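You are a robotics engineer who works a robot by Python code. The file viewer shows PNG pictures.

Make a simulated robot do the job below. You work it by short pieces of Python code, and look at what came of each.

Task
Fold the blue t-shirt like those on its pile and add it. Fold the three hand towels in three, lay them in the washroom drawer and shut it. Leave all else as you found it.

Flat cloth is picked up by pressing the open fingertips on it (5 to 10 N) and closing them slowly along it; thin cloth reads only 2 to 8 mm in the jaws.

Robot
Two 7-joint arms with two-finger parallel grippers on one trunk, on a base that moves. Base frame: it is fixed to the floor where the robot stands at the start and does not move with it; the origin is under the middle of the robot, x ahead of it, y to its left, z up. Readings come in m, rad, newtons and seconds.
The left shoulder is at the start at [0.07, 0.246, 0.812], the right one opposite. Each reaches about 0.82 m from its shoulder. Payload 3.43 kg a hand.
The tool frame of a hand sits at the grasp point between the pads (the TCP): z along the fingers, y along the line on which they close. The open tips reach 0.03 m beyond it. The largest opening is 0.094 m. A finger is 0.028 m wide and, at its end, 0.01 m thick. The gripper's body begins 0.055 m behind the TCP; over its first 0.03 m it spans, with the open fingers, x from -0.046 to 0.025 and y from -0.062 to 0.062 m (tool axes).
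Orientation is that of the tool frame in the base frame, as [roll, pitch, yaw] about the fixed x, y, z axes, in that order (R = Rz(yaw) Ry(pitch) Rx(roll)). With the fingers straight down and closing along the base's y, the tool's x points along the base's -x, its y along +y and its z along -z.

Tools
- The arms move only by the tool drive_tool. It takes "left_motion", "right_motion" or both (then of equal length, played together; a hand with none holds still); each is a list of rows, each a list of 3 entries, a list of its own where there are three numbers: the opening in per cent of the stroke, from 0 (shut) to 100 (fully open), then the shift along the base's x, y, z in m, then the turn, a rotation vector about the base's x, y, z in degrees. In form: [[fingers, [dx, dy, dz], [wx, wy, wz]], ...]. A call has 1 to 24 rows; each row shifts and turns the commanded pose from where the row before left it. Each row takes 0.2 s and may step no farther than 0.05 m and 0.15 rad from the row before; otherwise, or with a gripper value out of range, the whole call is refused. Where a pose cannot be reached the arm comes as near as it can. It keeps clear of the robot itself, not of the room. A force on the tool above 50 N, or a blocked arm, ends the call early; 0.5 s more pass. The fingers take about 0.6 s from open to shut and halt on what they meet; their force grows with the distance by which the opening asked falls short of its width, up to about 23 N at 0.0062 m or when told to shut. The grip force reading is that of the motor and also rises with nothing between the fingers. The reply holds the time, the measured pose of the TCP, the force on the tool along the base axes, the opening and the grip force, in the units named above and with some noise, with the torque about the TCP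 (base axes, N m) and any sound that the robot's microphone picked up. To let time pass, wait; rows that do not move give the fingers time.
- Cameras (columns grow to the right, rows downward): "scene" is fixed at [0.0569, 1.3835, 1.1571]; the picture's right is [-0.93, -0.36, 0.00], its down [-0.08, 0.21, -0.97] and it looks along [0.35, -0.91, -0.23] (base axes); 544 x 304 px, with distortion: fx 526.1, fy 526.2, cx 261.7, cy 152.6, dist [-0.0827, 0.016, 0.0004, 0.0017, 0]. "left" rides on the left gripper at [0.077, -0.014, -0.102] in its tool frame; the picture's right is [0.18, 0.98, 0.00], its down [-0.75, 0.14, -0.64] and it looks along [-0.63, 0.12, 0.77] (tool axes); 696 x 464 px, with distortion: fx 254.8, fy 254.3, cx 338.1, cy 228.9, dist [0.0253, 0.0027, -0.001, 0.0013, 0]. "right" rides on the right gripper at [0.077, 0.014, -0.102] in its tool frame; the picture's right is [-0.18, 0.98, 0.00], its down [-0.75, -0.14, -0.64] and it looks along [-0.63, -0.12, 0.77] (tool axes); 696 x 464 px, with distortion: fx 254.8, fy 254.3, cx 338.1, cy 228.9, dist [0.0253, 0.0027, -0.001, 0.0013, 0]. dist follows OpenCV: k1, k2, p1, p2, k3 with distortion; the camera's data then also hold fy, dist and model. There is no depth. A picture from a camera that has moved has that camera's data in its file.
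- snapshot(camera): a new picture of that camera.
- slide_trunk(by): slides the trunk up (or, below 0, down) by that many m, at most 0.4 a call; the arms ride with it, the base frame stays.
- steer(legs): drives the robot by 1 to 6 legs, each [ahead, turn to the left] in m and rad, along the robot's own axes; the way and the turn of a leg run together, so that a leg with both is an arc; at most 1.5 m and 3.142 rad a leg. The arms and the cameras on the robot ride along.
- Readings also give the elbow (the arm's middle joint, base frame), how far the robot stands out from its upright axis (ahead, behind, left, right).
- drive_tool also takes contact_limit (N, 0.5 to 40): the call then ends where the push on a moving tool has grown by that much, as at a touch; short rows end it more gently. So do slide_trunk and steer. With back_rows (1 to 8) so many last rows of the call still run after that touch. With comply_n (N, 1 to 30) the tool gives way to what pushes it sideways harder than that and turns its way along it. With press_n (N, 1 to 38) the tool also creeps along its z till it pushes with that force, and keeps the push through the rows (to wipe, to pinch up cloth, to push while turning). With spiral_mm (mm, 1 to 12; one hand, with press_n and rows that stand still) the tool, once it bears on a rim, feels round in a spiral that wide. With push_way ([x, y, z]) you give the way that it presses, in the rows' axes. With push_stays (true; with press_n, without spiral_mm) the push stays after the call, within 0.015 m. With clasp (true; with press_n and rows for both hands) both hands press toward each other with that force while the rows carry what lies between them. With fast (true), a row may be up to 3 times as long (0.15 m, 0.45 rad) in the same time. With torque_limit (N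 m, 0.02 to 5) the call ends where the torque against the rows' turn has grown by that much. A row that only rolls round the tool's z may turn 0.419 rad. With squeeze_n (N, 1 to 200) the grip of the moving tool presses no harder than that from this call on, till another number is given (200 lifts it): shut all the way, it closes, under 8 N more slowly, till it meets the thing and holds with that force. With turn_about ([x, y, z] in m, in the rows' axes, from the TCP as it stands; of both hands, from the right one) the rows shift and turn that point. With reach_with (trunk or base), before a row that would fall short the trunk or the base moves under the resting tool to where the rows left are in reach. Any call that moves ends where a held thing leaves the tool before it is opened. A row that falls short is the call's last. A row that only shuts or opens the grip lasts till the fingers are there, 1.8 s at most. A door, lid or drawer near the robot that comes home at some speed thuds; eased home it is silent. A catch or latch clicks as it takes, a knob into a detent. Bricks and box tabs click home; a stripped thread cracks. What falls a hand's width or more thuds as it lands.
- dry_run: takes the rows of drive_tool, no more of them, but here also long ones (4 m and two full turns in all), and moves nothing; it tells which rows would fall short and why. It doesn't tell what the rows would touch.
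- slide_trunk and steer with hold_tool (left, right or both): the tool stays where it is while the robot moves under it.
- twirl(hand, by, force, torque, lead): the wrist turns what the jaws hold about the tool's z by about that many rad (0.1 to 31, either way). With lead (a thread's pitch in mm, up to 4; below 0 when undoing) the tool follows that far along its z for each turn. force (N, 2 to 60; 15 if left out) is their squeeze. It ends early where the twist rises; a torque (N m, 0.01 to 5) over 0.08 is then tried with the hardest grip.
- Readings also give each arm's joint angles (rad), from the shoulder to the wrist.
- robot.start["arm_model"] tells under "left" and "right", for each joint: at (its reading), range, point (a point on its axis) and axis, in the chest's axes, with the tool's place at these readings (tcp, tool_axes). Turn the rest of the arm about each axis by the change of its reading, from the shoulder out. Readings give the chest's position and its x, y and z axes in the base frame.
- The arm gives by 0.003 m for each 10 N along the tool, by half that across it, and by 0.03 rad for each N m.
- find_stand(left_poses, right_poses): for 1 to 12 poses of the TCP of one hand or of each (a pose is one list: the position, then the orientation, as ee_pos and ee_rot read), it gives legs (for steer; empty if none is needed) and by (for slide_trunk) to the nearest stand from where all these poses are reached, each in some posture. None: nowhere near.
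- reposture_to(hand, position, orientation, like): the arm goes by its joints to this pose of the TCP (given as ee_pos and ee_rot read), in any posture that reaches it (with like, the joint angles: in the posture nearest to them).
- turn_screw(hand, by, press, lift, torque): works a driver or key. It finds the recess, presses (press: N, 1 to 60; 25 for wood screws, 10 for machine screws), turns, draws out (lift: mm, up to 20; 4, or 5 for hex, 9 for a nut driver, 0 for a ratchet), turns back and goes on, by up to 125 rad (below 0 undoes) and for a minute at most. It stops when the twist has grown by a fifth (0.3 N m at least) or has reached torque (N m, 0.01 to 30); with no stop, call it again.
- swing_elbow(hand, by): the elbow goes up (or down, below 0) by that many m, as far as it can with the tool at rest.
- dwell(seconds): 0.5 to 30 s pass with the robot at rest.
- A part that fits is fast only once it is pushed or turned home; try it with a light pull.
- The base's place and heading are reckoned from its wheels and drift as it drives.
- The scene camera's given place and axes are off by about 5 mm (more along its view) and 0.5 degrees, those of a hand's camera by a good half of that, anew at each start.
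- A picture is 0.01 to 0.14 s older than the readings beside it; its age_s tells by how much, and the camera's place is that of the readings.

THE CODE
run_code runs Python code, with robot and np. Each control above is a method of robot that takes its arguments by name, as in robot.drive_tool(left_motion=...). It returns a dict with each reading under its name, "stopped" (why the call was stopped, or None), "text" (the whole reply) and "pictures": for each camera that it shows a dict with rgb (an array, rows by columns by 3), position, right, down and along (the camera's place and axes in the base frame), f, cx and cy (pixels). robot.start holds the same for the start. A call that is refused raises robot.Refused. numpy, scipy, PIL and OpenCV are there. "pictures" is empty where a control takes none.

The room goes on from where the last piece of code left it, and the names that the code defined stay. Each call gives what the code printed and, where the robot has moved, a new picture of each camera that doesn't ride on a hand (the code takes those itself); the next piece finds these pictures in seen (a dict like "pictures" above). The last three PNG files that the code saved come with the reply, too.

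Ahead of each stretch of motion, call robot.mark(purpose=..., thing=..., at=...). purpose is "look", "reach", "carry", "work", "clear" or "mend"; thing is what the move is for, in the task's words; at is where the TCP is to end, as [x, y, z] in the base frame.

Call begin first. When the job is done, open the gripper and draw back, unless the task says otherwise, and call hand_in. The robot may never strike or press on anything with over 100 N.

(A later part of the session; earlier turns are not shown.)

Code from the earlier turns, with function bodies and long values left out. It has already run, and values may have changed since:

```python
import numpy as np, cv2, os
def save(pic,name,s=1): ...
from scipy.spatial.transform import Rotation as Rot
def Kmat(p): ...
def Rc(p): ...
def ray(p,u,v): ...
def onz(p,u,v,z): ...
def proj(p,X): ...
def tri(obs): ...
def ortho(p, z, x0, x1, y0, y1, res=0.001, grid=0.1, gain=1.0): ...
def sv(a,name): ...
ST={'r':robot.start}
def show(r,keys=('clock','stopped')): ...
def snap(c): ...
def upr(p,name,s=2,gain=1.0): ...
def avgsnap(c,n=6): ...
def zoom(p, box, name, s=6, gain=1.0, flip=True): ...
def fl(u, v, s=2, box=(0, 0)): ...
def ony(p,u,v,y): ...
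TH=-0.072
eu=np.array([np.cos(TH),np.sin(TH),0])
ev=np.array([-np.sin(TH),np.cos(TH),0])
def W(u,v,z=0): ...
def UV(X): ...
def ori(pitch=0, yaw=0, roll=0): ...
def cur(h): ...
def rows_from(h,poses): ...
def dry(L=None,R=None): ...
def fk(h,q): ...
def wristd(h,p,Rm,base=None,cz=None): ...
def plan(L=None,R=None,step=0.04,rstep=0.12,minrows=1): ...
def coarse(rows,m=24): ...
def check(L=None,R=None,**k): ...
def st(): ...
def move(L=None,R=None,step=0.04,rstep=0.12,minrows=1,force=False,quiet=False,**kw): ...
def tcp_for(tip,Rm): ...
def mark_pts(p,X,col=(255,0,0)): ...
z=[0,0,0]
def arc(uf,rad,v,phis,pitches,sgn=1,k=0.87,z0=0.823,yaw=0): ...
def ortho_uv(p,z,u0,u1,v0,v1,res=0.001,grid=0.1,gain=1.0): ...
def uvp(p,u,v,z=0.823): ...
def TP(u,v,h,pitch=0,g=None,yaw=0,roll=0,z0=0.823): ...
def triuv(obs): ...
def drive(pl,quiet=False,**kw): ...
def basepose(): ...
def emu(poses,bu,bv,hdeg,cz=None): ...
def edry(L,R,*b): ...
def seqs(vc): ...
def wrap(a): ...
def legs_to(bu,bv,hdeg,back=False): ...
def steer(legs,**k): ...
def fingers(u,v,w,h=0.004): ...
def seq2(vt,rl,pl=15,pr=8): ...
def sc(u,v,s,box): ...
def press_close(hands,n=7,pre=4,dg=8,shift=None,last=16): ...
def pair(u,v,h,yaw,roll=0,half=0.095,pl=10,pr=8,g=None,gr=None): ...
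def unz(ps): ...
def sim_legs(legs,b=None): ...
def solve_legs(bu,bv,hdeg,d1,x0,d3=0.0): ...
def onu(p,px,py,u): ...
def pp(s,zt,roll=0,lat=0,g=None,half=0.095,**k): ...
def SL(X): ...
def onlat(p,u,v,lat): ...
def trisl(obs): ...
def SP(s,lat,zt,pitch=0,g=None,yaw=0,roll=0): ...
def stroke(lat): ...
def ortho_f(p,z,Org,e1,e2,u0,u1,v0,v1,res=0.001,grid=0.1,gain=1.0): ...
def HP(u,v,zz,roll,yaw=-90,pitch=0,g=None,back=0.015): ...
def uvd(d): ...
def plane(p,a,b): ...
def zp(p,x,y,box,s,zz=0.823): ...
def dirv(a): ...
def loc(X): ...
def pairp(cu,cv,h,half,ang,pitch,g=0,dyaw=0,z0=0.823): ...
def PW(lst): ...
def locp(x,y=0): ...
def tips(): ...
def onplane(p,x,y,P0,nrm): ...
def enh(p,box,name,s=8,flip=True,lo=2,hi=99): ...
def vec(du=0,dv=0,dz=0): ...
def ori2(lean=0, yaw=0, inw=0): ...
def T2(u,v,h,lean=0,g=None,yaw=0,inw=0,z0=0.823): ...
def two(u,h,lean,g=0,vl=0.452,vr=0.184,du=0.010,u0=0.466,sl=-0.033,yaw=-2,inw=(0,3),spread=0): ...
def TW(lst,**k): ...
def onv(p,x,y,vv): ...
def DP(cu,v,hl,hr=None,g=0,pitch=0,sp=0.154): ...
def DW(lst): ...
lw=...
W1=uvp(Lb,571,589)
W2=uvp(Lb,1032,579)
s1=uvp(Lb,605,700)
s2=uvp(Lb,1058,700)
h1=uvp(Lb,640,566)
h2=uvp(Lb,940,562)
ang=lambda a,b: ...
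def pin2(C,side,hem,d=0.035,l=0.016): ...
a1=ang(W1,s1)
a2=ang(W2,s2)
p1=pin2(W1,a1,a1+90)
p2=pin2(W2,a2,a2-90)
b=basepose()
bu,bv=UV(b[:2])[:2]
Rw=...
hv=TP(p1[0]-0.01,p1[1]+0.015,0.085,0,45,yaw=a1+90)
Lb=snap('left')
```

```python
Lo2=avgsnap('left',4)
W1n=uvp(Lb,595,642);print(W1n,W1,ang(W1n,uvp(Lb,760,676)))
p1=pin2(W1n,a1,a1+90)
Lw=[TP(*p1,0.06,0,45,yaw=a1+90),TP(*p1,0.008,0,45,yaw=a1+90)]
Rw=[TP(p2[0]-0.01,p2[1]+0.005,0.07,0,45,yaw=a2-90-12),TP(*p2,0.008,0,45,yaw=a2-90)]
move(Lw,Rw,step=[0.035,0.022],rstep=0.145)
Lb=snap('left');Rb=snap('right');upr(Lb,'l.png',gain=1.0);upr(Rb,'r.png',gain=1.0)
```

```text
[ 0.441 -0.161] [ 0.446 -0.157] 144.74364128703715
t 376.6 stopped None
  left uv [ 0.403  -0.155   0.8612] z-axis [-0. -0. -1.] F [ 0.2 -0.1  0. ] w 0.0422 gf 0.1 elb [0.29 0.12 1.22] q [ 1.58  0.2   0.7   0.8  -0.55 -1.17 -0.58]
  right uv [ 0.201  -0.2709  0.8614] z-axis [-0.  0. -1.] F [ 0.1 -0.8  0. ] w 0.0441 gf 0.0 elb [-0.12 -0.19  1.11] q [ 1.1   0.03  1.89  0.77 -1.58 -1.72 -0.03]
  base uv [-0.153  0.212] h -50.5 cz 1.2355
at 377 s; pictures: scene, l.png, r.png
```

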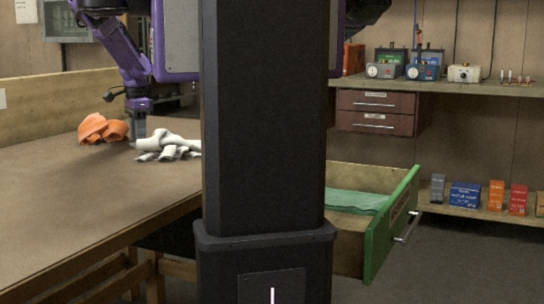

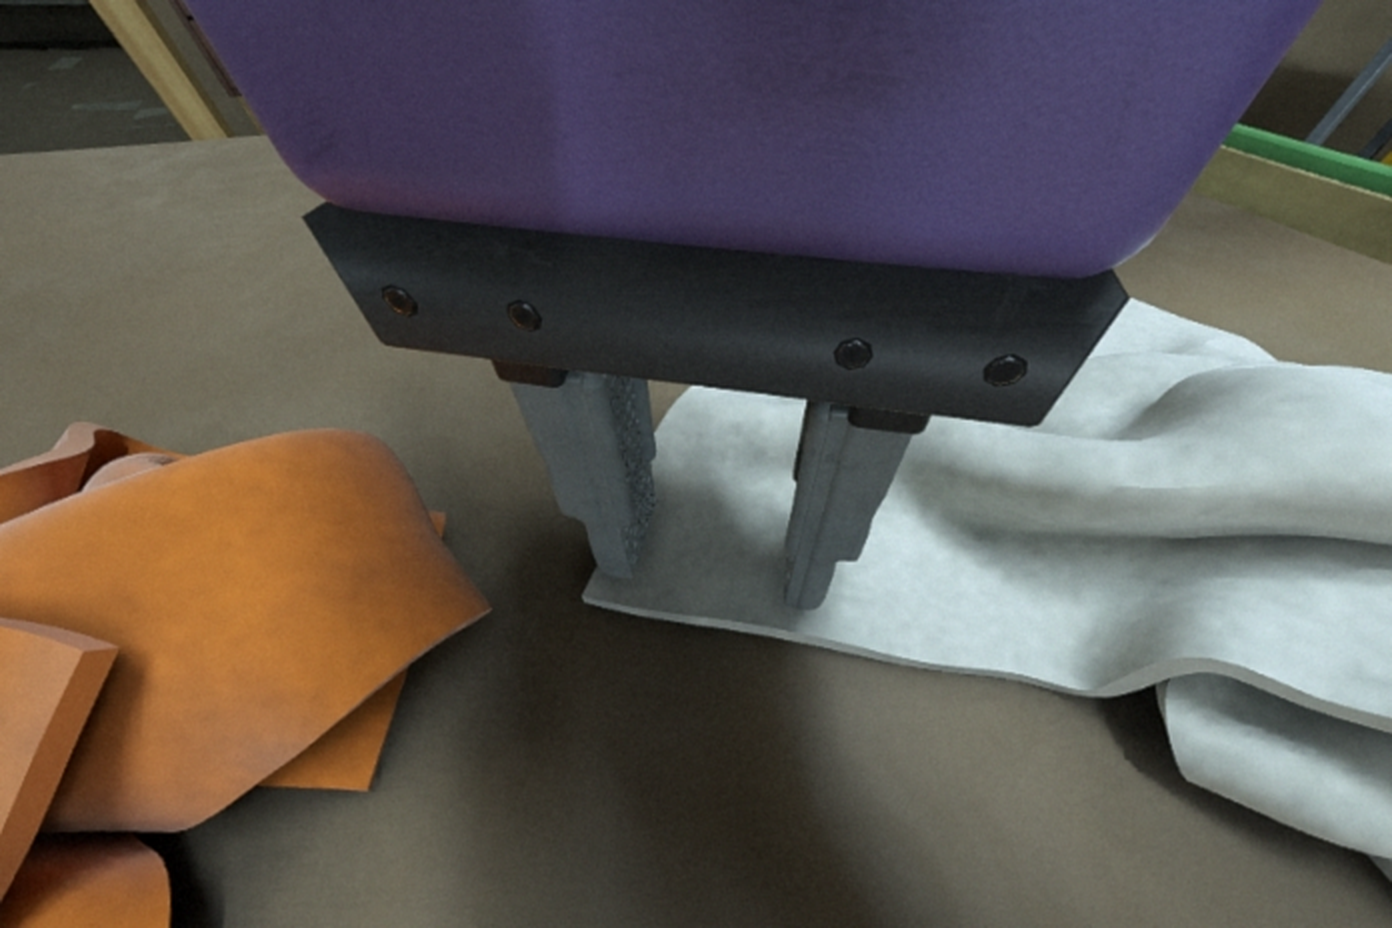

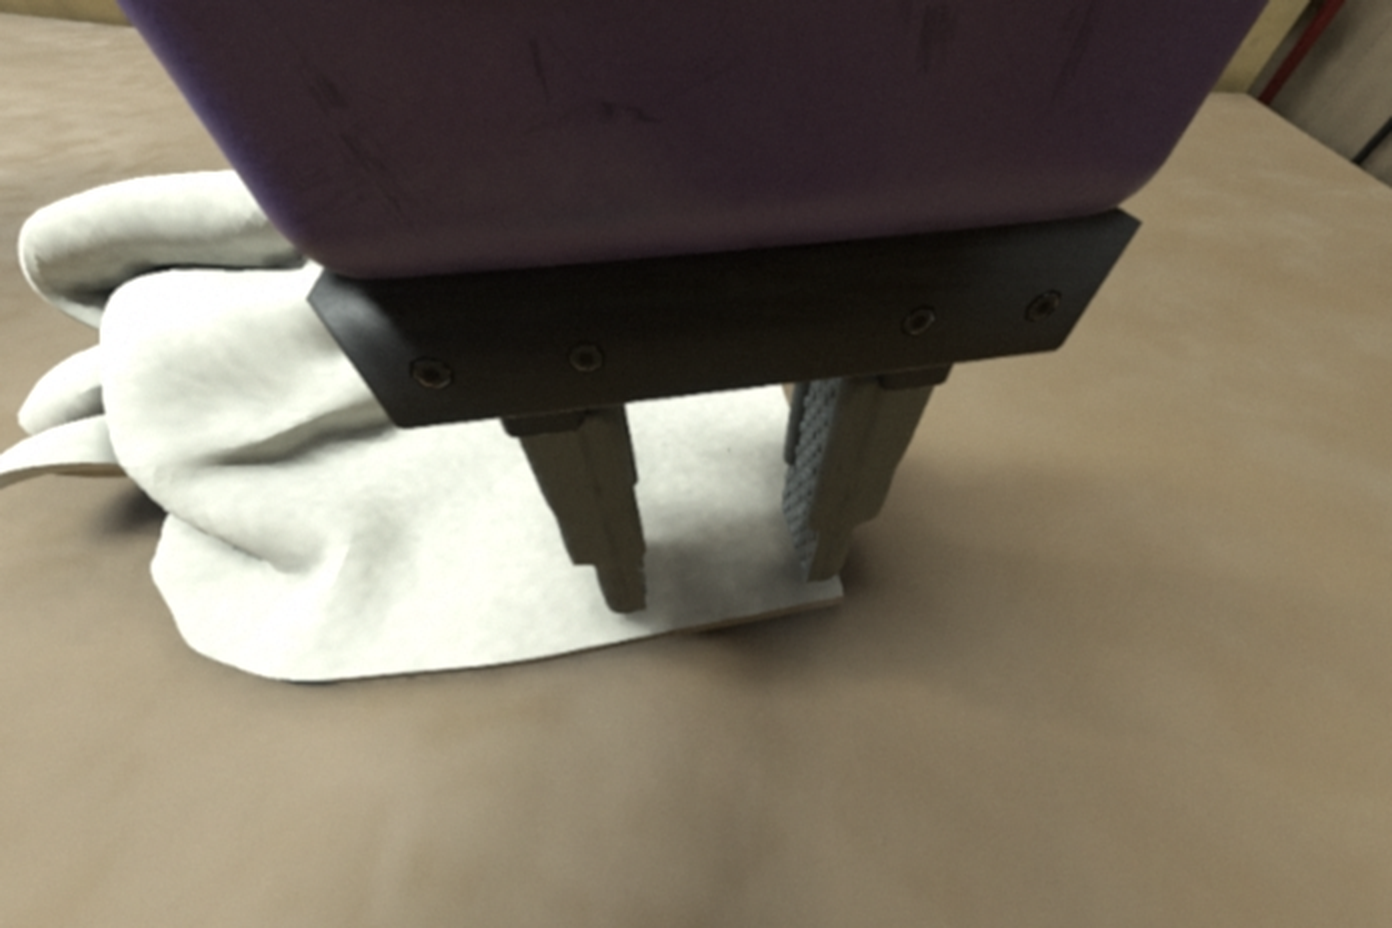

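```python
Lo3=avgsnap('left',4)
press_close(['left','right'],n=7,pre=3,dg=7)
def pair2(cu,cv,h,half,ang,lean,g=0,z0=0.823):
    d=dirv(ang+90);ax=d[0]*eu+d[1]*ev;Rl=Rot.from_rotvec(-np.radians(lean)*ax).as_matrix()
    out=[]
    for s,y in ((1,ang-90),(-1,ang+90)):
        Rm=Rl@ori(0,y,0);out.append((tcp_for(W(cu+s*half*d[0],cv+s*half*d[1],z0+h),Rm),Rm,g))
    return out
def PW2(lst):
    P=[pair2(*a) for a in lst];return [p[0] for p in P],[p[1] for p in P]
b=basepose();hd=np.degrees(b[2]-TH);c=locp(0.62);print(c)
Lw,Rw=PW2([(0.29,-0.20,0.07,0.122,-57,4),(0.265,-0.18,0.25,0.128,-53,22),(c[0],c[1],0.53,0.128,hd,55)])
print(check(Lw,Rw))
```

```text
pressed [('left', 0.8541, [0.5, -0.7, 4.4]), ('right', 0.8537, [-1.0, 0.4, 6.3])]
t 386.4 stopped None
  left uv [ 0.4033 -0.155   0.8539] z-axis [ 0.   -0.01 -1.  ] F [ 0.8 -2.1  6. ] w 0.0046 gf 23.1 elb [0.29 0.11 1.21] q [ 1.56  0.19  0.7   0.77 -0.54 -1.16 -0.6 ]
  right uv [ 0.2011 -0.2704  0.8536] z-axis [ 0.01 -0.   -1.  ] F [ 0.2 -0.7  8.3] w 0.0068 gf 6.6 elb [-0.12 -0.19  1.11] q [ 1.1   0.02  1.86  0.75 -1.58 -1.68 -0.05]
  base uv [-0.153  0.212] h -50.5 cz 1.2355
[ 0.23717295 -0.26654388]
every row is in reach
at 386 s; pictures: scene
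```

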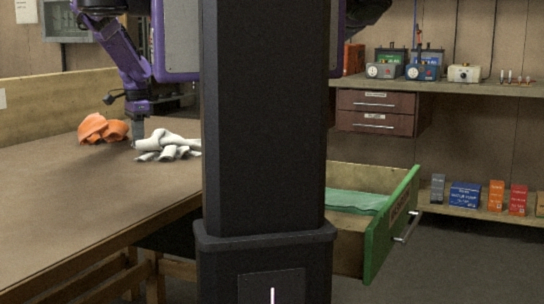

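```python
robot.mark(purpose='work',thing='white hand towel',at=[float(x) for x in W(0.47,0.34,1.37)])
Lw,Rw=PW2([(0.29,-0.205,0.07,0.122,-57,4),(0.265,-0.20,0.25,0.128,-53,22),(c[0],c[1],0.53,0.128,hd,55)])
move(Lw,Rw,step=[0.025,0.04,0.04])
Lb=snap('left');Rb=snap('right');upr(Lb,'l.png',gain=1.0);upr(Rb,'r.png',gain=1.0)
```

```text
t 390.0 stopped None
  left uv [ 0.3207 -0.1673  1.3655] z-axis [ 0.52 -0.63 -0.58] F [ 0.1 -0.8 -3.9] w 0.0046 gf 22.8 elb [0.23 0.29 1.48] q [ 2.77  0.43  0.78  1.71 -1.12 -1.03 -0.17]
  right uv [ 0.123  -0.3287  1.3665] z-axis [ 0.51 -0.64 -0.58] F [ 0.   3.3 -4. ] w 0.0057 gf 3.9 elb [-0.24 -0.28  1.28] q [ 1.66  0.54  2.17  1.71 -1.55 -2.12  0.05]
  base uv [-0.153  0.212] h -50.5 cz 1.2368
at 390 s; pictures: scene, l.png, r.png
```

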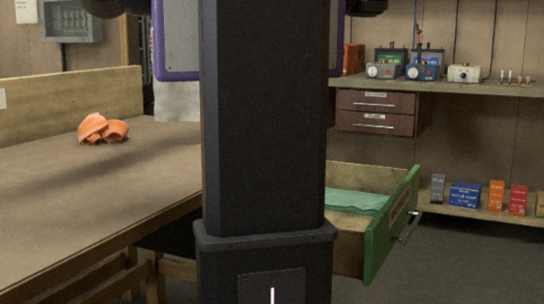

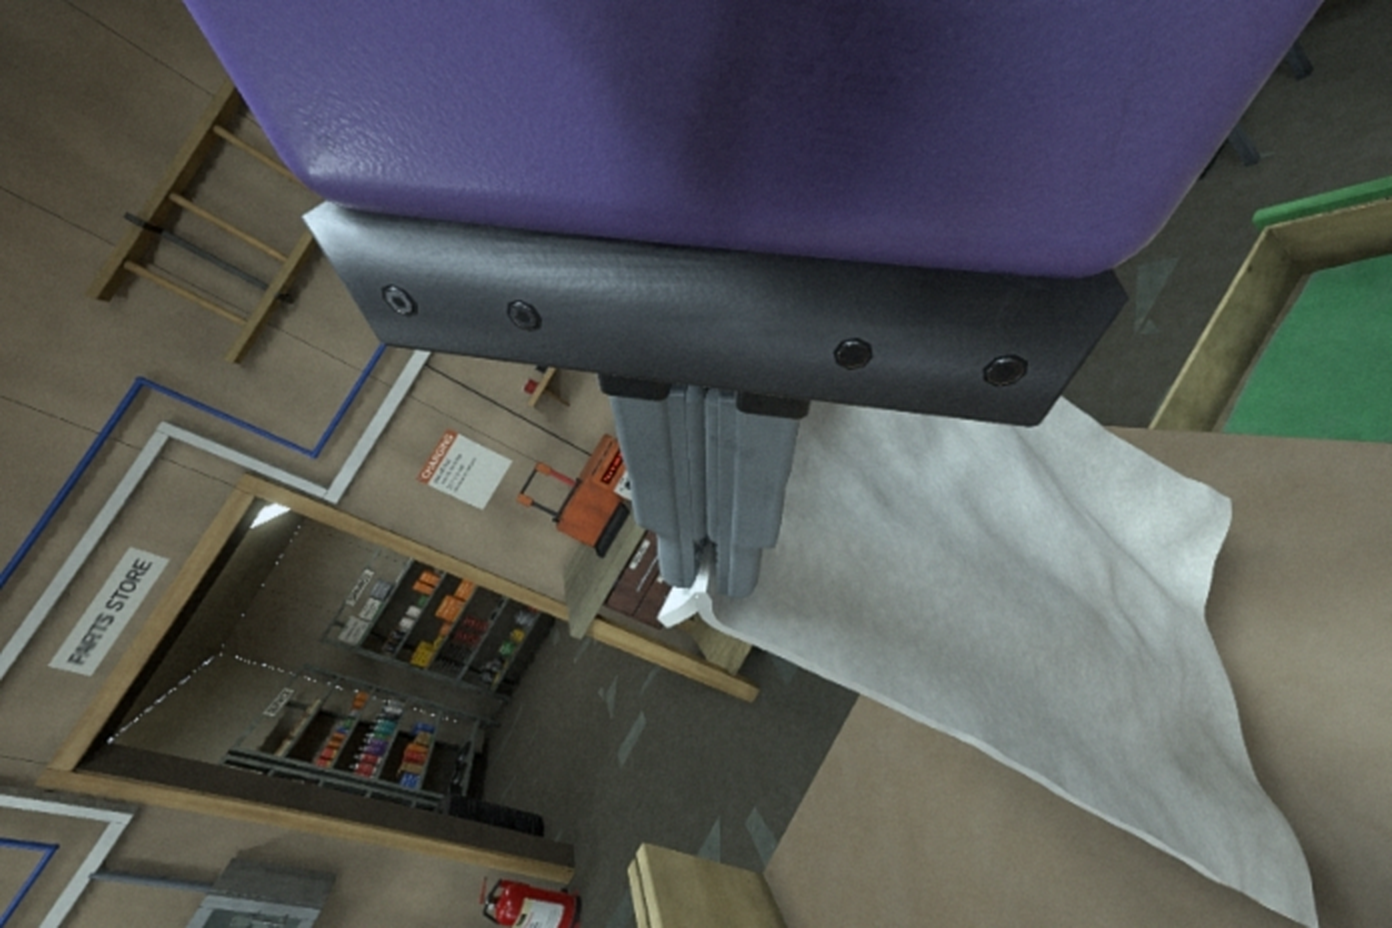

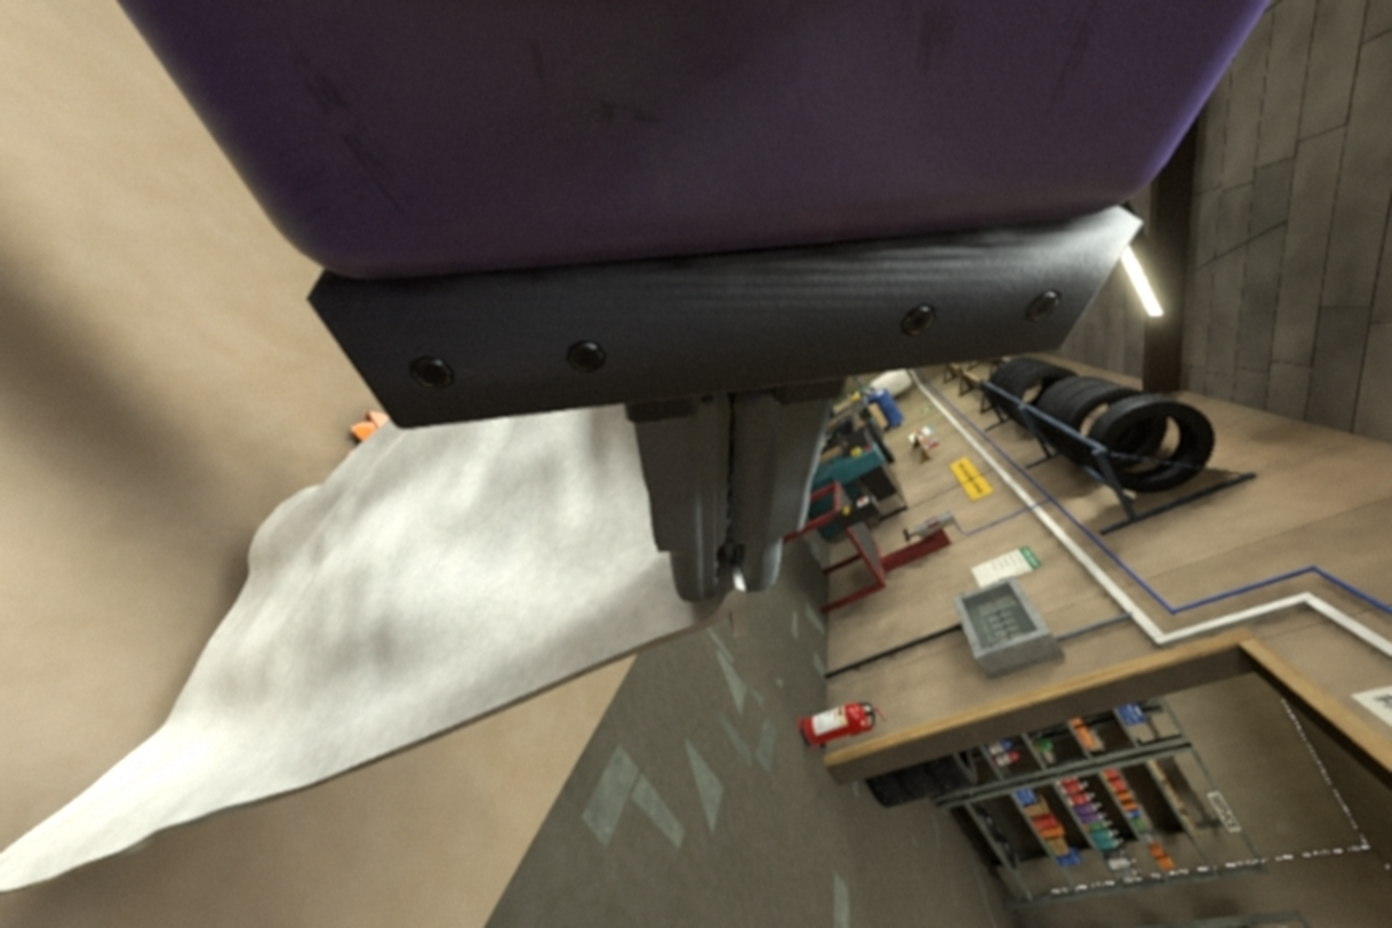

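```python
steer([[0,float(TH-basepose()[2])]])
b=basepose();bu,bv=UV(b[:2])[:2];vc=round(float(bv)+0.02,3);hf=0.128
wp=[(0.62,vc,0.485,hf,0,60),(0.585,vc,0.435,hf,0,58),(0.42,vc,0.325,hf,0,45),(0.24,vc,0.225,hf,0,14),(0.215,vc,0.175,hf,0,10)]
Lw,Rw=PW2(wp);print(check(Lw,Rw))
move(Lw,Rw,step=[0.03,0.03,0.035,0.03,0.025])
Lb=snap('left');Rb=snap('right');upr(Lb,'l.png',gain=1.0);upr(Rb,'r.png',gain=1.0)
S=avgsnap('scene',3);zoom(S,(0,40,250,280),'s.png',s=4,gain=1.1,flip=False)
```

```text
t 396.1 stopped None
  left uv [0.4407 0.338  1.3653] z-axis [ 0.82  0.01 -0.58] F [ 0.1 -0.2 -3.6] w 0.0042 gf 22.8 elb [0.03 0.56 1.48] q [ 2.78  0.43  0.78  1.71 -1.12 -1.03 -0.17]
  right uv [0.4399 0.0824 1.3668] z-axis [ 0.82 -0.   -0.58] F [-2.7  1.9 -3.7] w 0.0057 gf 4.0 elb [ 0.17 -0.16  1.28] q [ 1.66  0.54  2.17  1.71 -1.55 -2.11  0.04]
  base uv [-0.155  0.211] h -0.2 cz 1.2368
every row is in reach
t 403.6 stopped None
  left uv [0.21   0.3605 1.0285] z-axis [ 0.17  0.   -0.98] F [-0.1  0.2 -0.9] w 0.0042 gf 23.0 elb [0.08 0.58 1.45] q [ 2.6   0.48  0.54  2.42 -1.12 -0.82  0.08]
  right uv [0.2101 0.1051 1.0288] z-axis [ 0.17 -0.   -0.98] F [ 0.2  0.5 -0.1] w 0.0053 gf 3.3 elb [ 0.13 -0.22  1.17] q [ 1.23  0.8   1.81  2.35 -1.19 -2.13  0.64]
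  base uv [-0.155  0.211] h -0.2 cz 1.2372
at 404 s; pictures: scene, l.png, r.png, s.png
```

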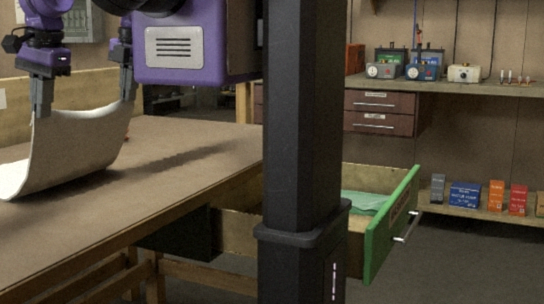

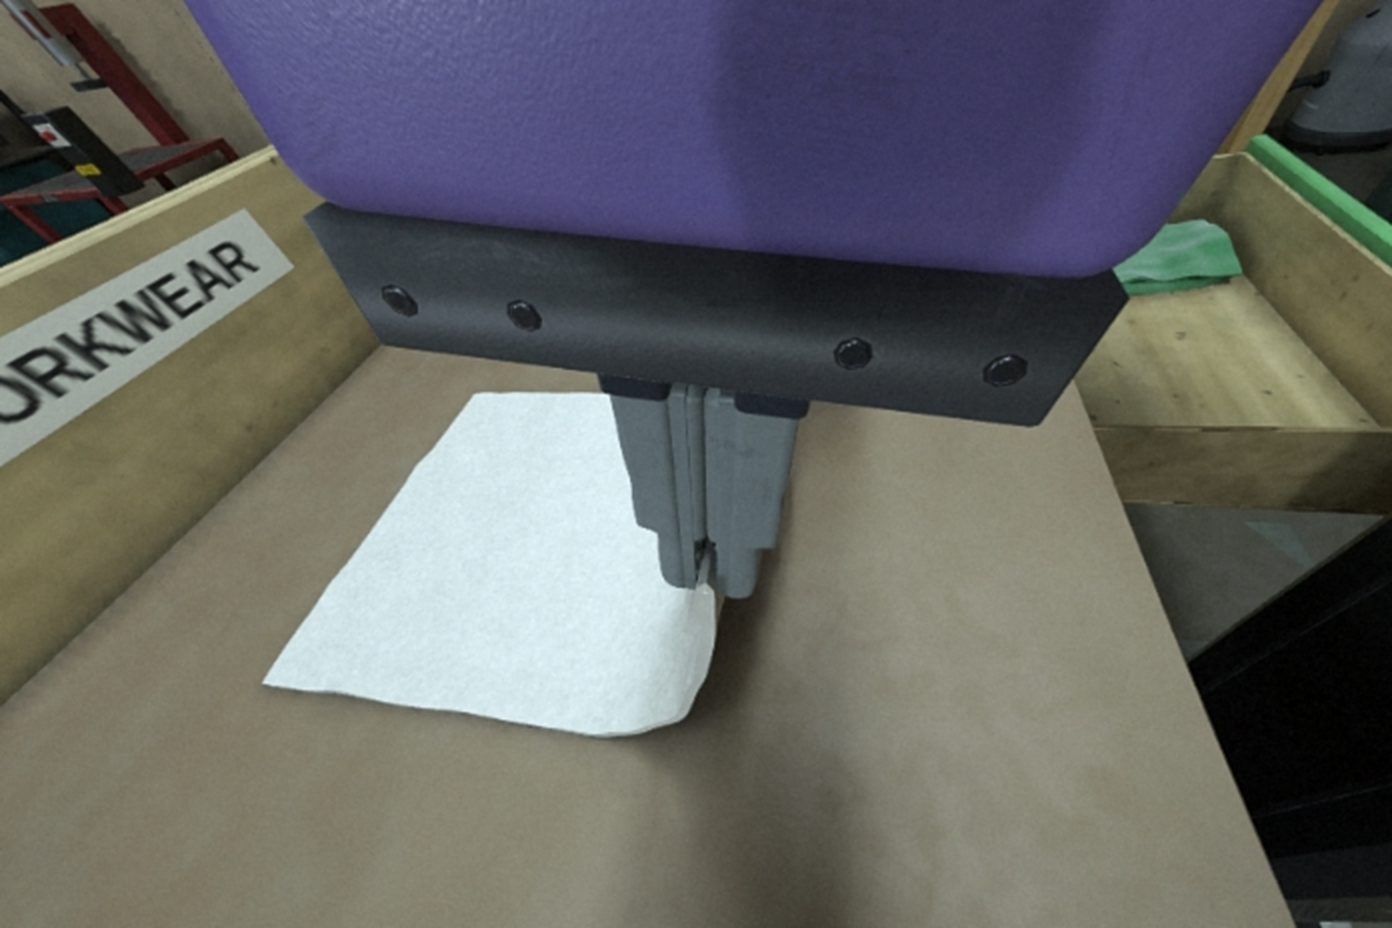

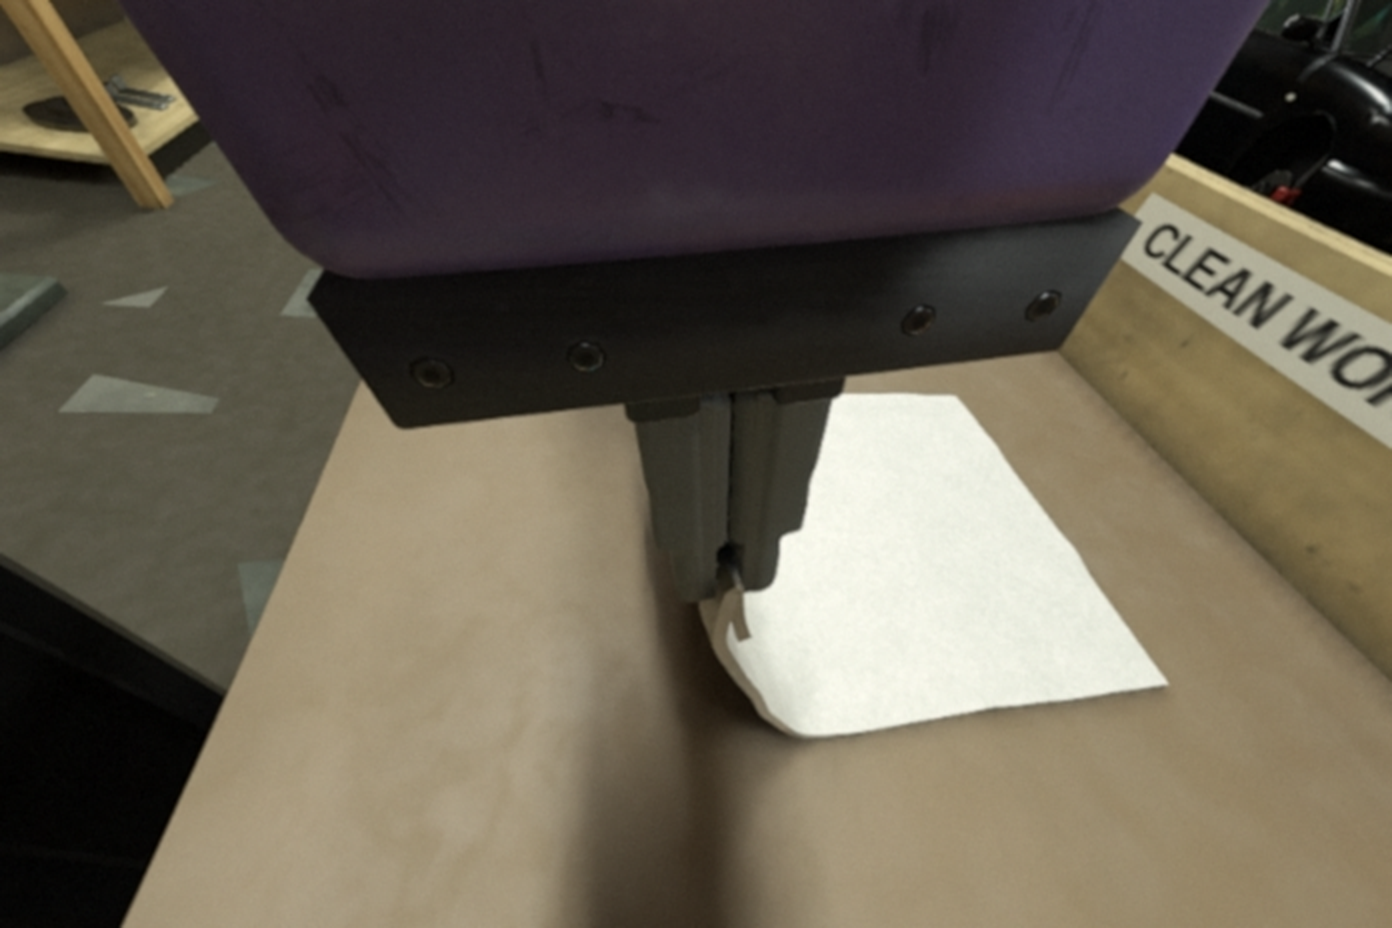

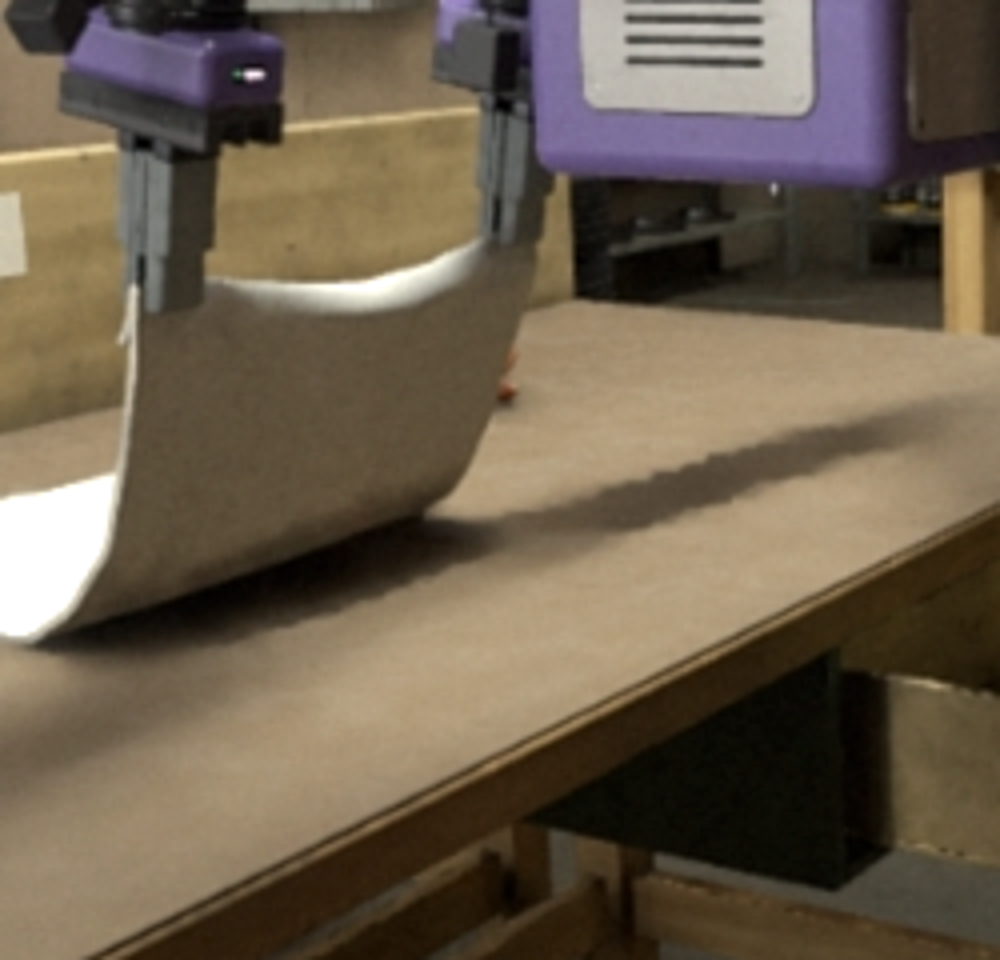

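```python
fL=uvp(Lb,262,683);fR=uvp(Rb,1168,685);print(fL,fR,uvp(Lb,474,394),uvp(Rb,957,396),uvp(Lb,590,736),uvp(Rb,830,735))
U=(fL[0]+fR[0])/2;vc=(fL[1]+fR[1])/2;uf=U-0.335;ue=uf+0.100;print(U,vc,uf,ue)
hf=0.131
Lw,Rw=PW2([(uf+0.012,vc,0.112,hf,0,8),(uf+0.06,vc,0.072,hf,0,8),(ue+0.018,vc,0.034,hf,0,10),(ue+0.018,vc,0.024,hf,0,10),(ue-0.002,vc,0.008,hf,0,3)])
print(check(Lw,Rw))
move(Lw,Rw,step=[0.022,0.022,0.02,0.01,0.01])
Lb=snap('left');Rb=snap('right');upr(Lb,'l.png',gain=1.0);upr(Rb,'r.png',gain=1.0)
S=avgsnap('scene',4);zoom(S,(0,100,200,260),'s.png',s=6,gain=1.0,flip=False)
```

```text
[0.557 0.38 ] [0.558 0.083] [0.561 0.082] [0.561 0.378] [0.314 0.38 ] [0.31  0.085]
0.5575000000000001 0.2315 0.2225000000000001 0.3225000000000001
every row is in reach
t 407.1 stopped None
  left uv [0.3192 0.3619 0.8614] z-axis [ 0.05 -0.   -1.  ] F [ 0.8 -0.8  0.7] w 0.0042 gf 22.9 elb [0.19 0.54 1.31] q [ 1.92  0.33  0.55  1.76 -1.15 -0.74 -0.23]
  right uv [0.3188 0.1002 0.8612] z-axis [ 0.06  0.   -1.  ] F [1.3 1.3 2.1] w 0.0057 gf 3.4 elb [ 0.12 -0.18  1.09] q [ 0.92  0.61  1.82  1.71 -1.61 -1.78  0.04]
  base uv [-0.155  0.211] h -0.2 cz 1.2377
at 407 s; pictures: scene, l.png, r.png, s.png
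```

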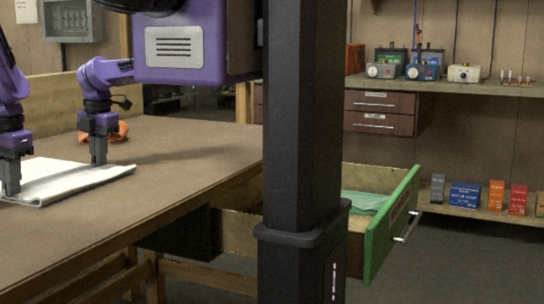

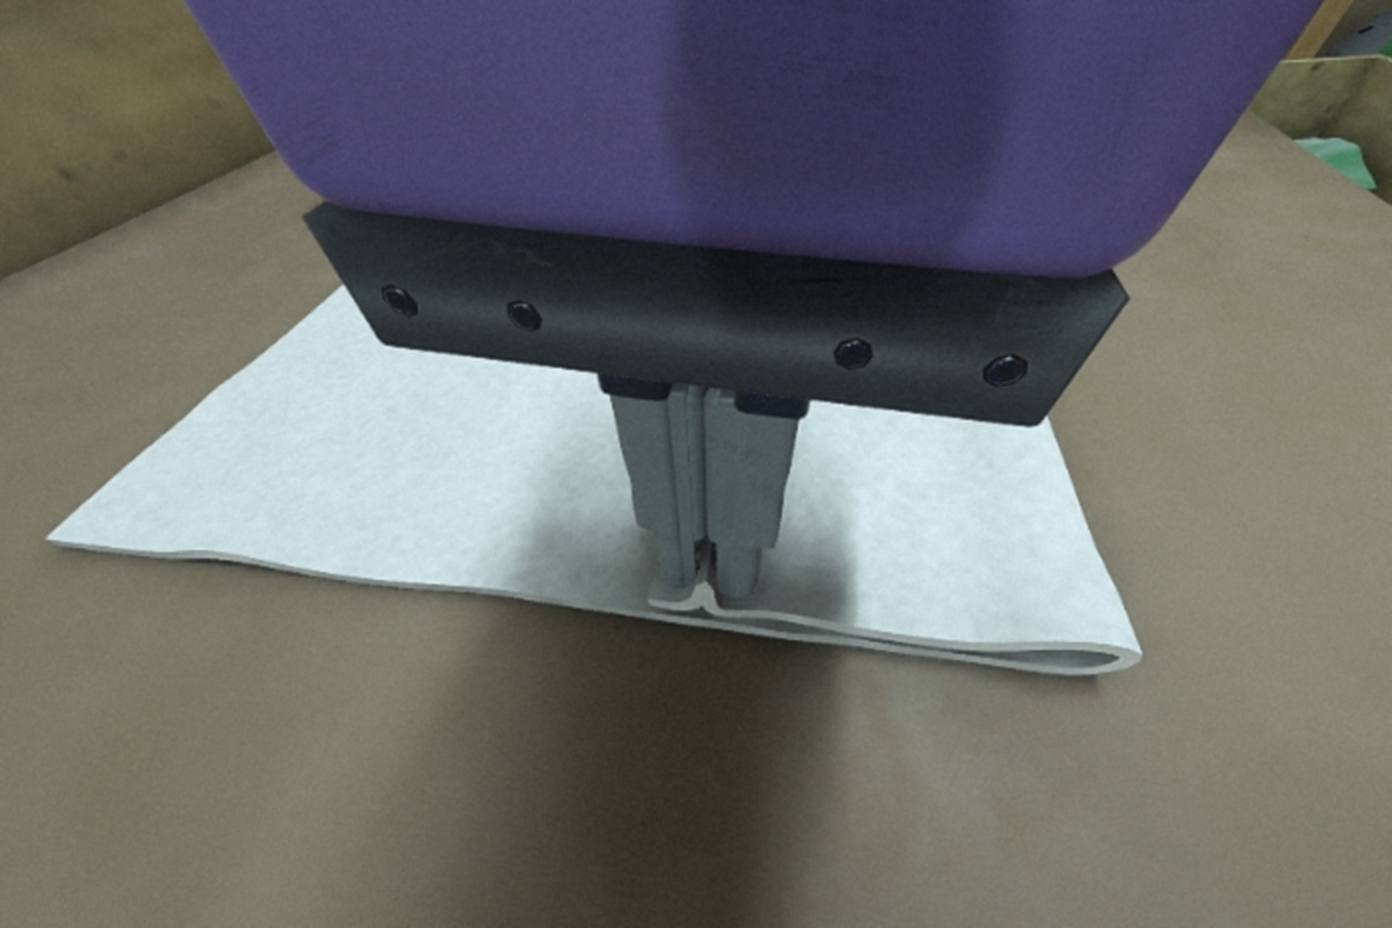

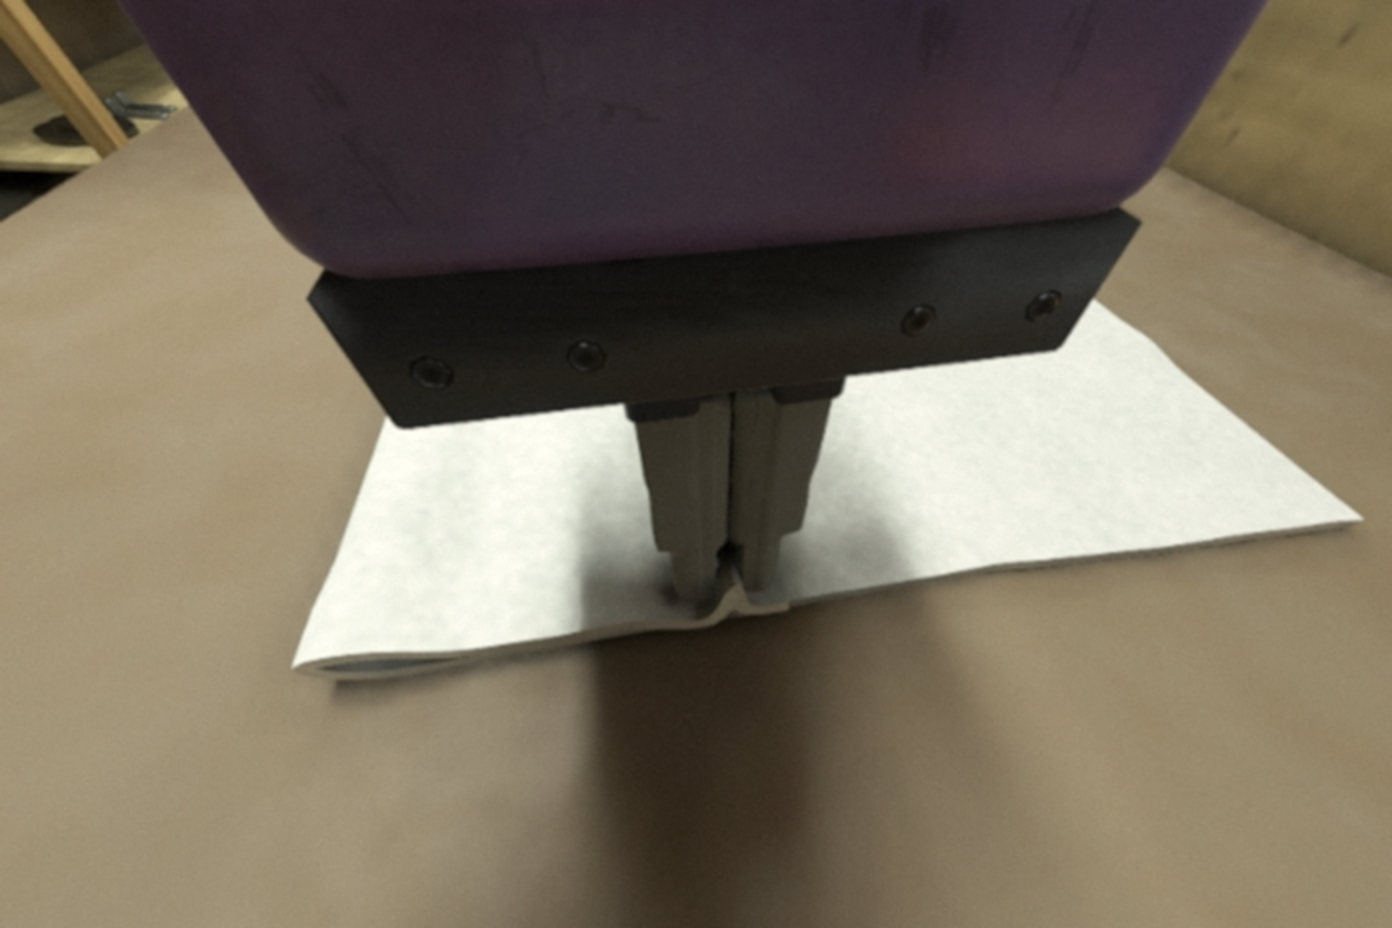

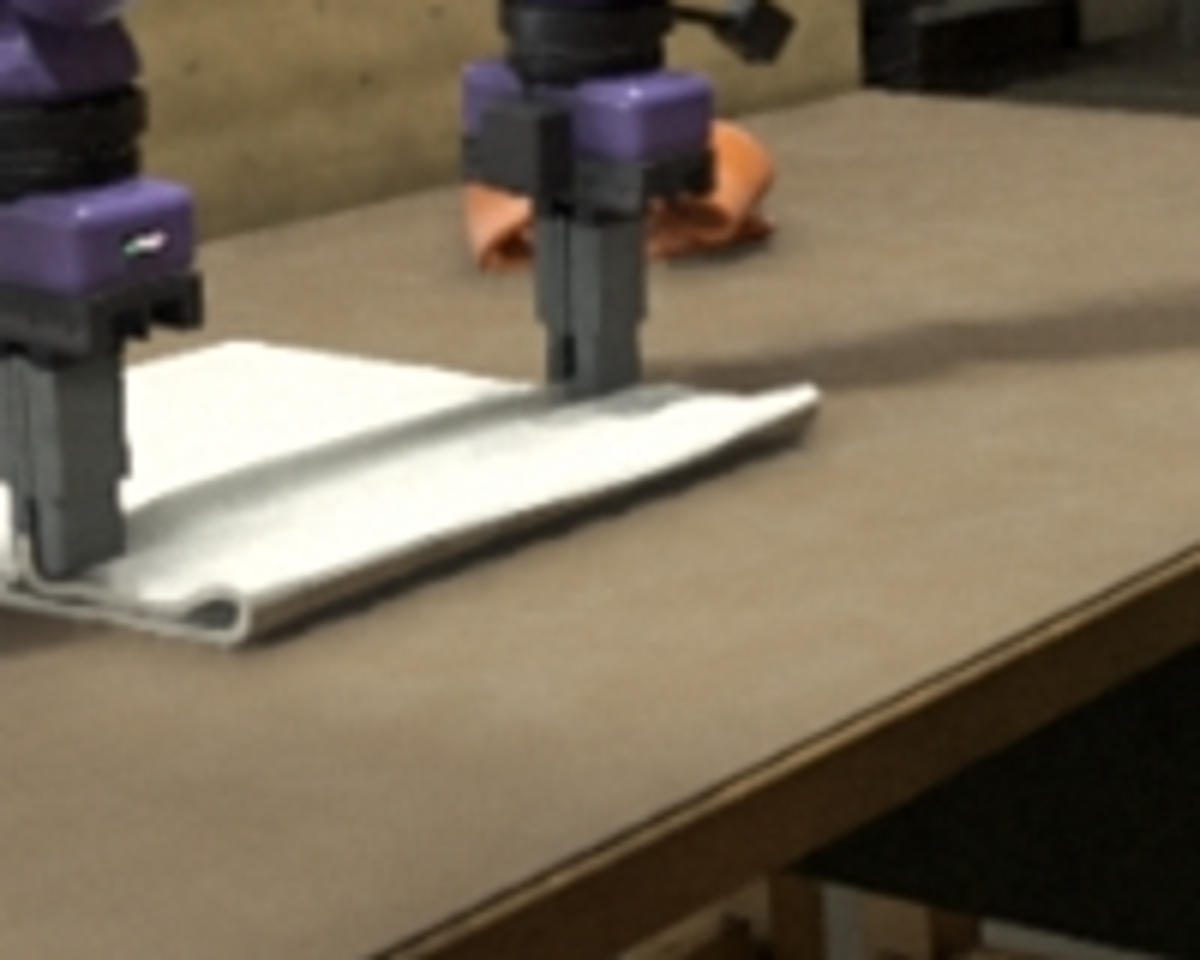

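```python
print('near fold',onv(Lb,1142,655,0.38),onv(Rb,292,666,0.083),'far',uvp(Lb,46,540),uvp(Rb,1363,520),'hem',onv(Lb,649,602,0.378),onv(Rb,788,607,0.085))
gs=[0,0,0,0,0,0,14,22,30,36]
du=np.array([0,-6,-12,-14,-13,-8,3,4,4,3])*0.001
rows=[[g,vec(d,0,-0.0015 if i==0 else 0),z] for i,(g,d) in enumerate(zip(gs,du))]
r=drive({'left':rows,'right':rows},press_n=3.5,push_way=[0,0,-1])
Lb=snap('left');Rb=snap('right');upr(Lb,'l.png',gain=1.0);upr(Rb,'r.png',gain=1.0)
```

```text
near fold [0.219 0.38  0.843] [0.217 0.083 0.834] far [0.543 0.384] [0.546 0.084] hem [0.336 0.378 0.826] [0.341 0.085 0.817]
t 409.6 stopped None
  left uv [0.2795 0.3625 0.8592] z-axis [ 0.05 -0.   -1.  ] F [-0.7  0.4  1.2] w 0.0338 gf 0.2 elb [0.18 0.53 1.33] q [ 1.99  0.29  0.47  1.91 -1.28 -0.63 -0.08]
  right uv [0.2797 0.1003 0.8598] z-axis [ 0.05 -0.   -1.  ] F [-0.2  0.3  0.8] w 0.0342 gf 0.6 elb [ 0.11 -0.19  1.09] q [ 0.92  0.68  1.75  1.85 -1.62 -1.76  0.13]
  base uv [-0.155  0.211] h -0.2 cz 1.2377
at 410 s; pictures: scene, l.png, r.png
```

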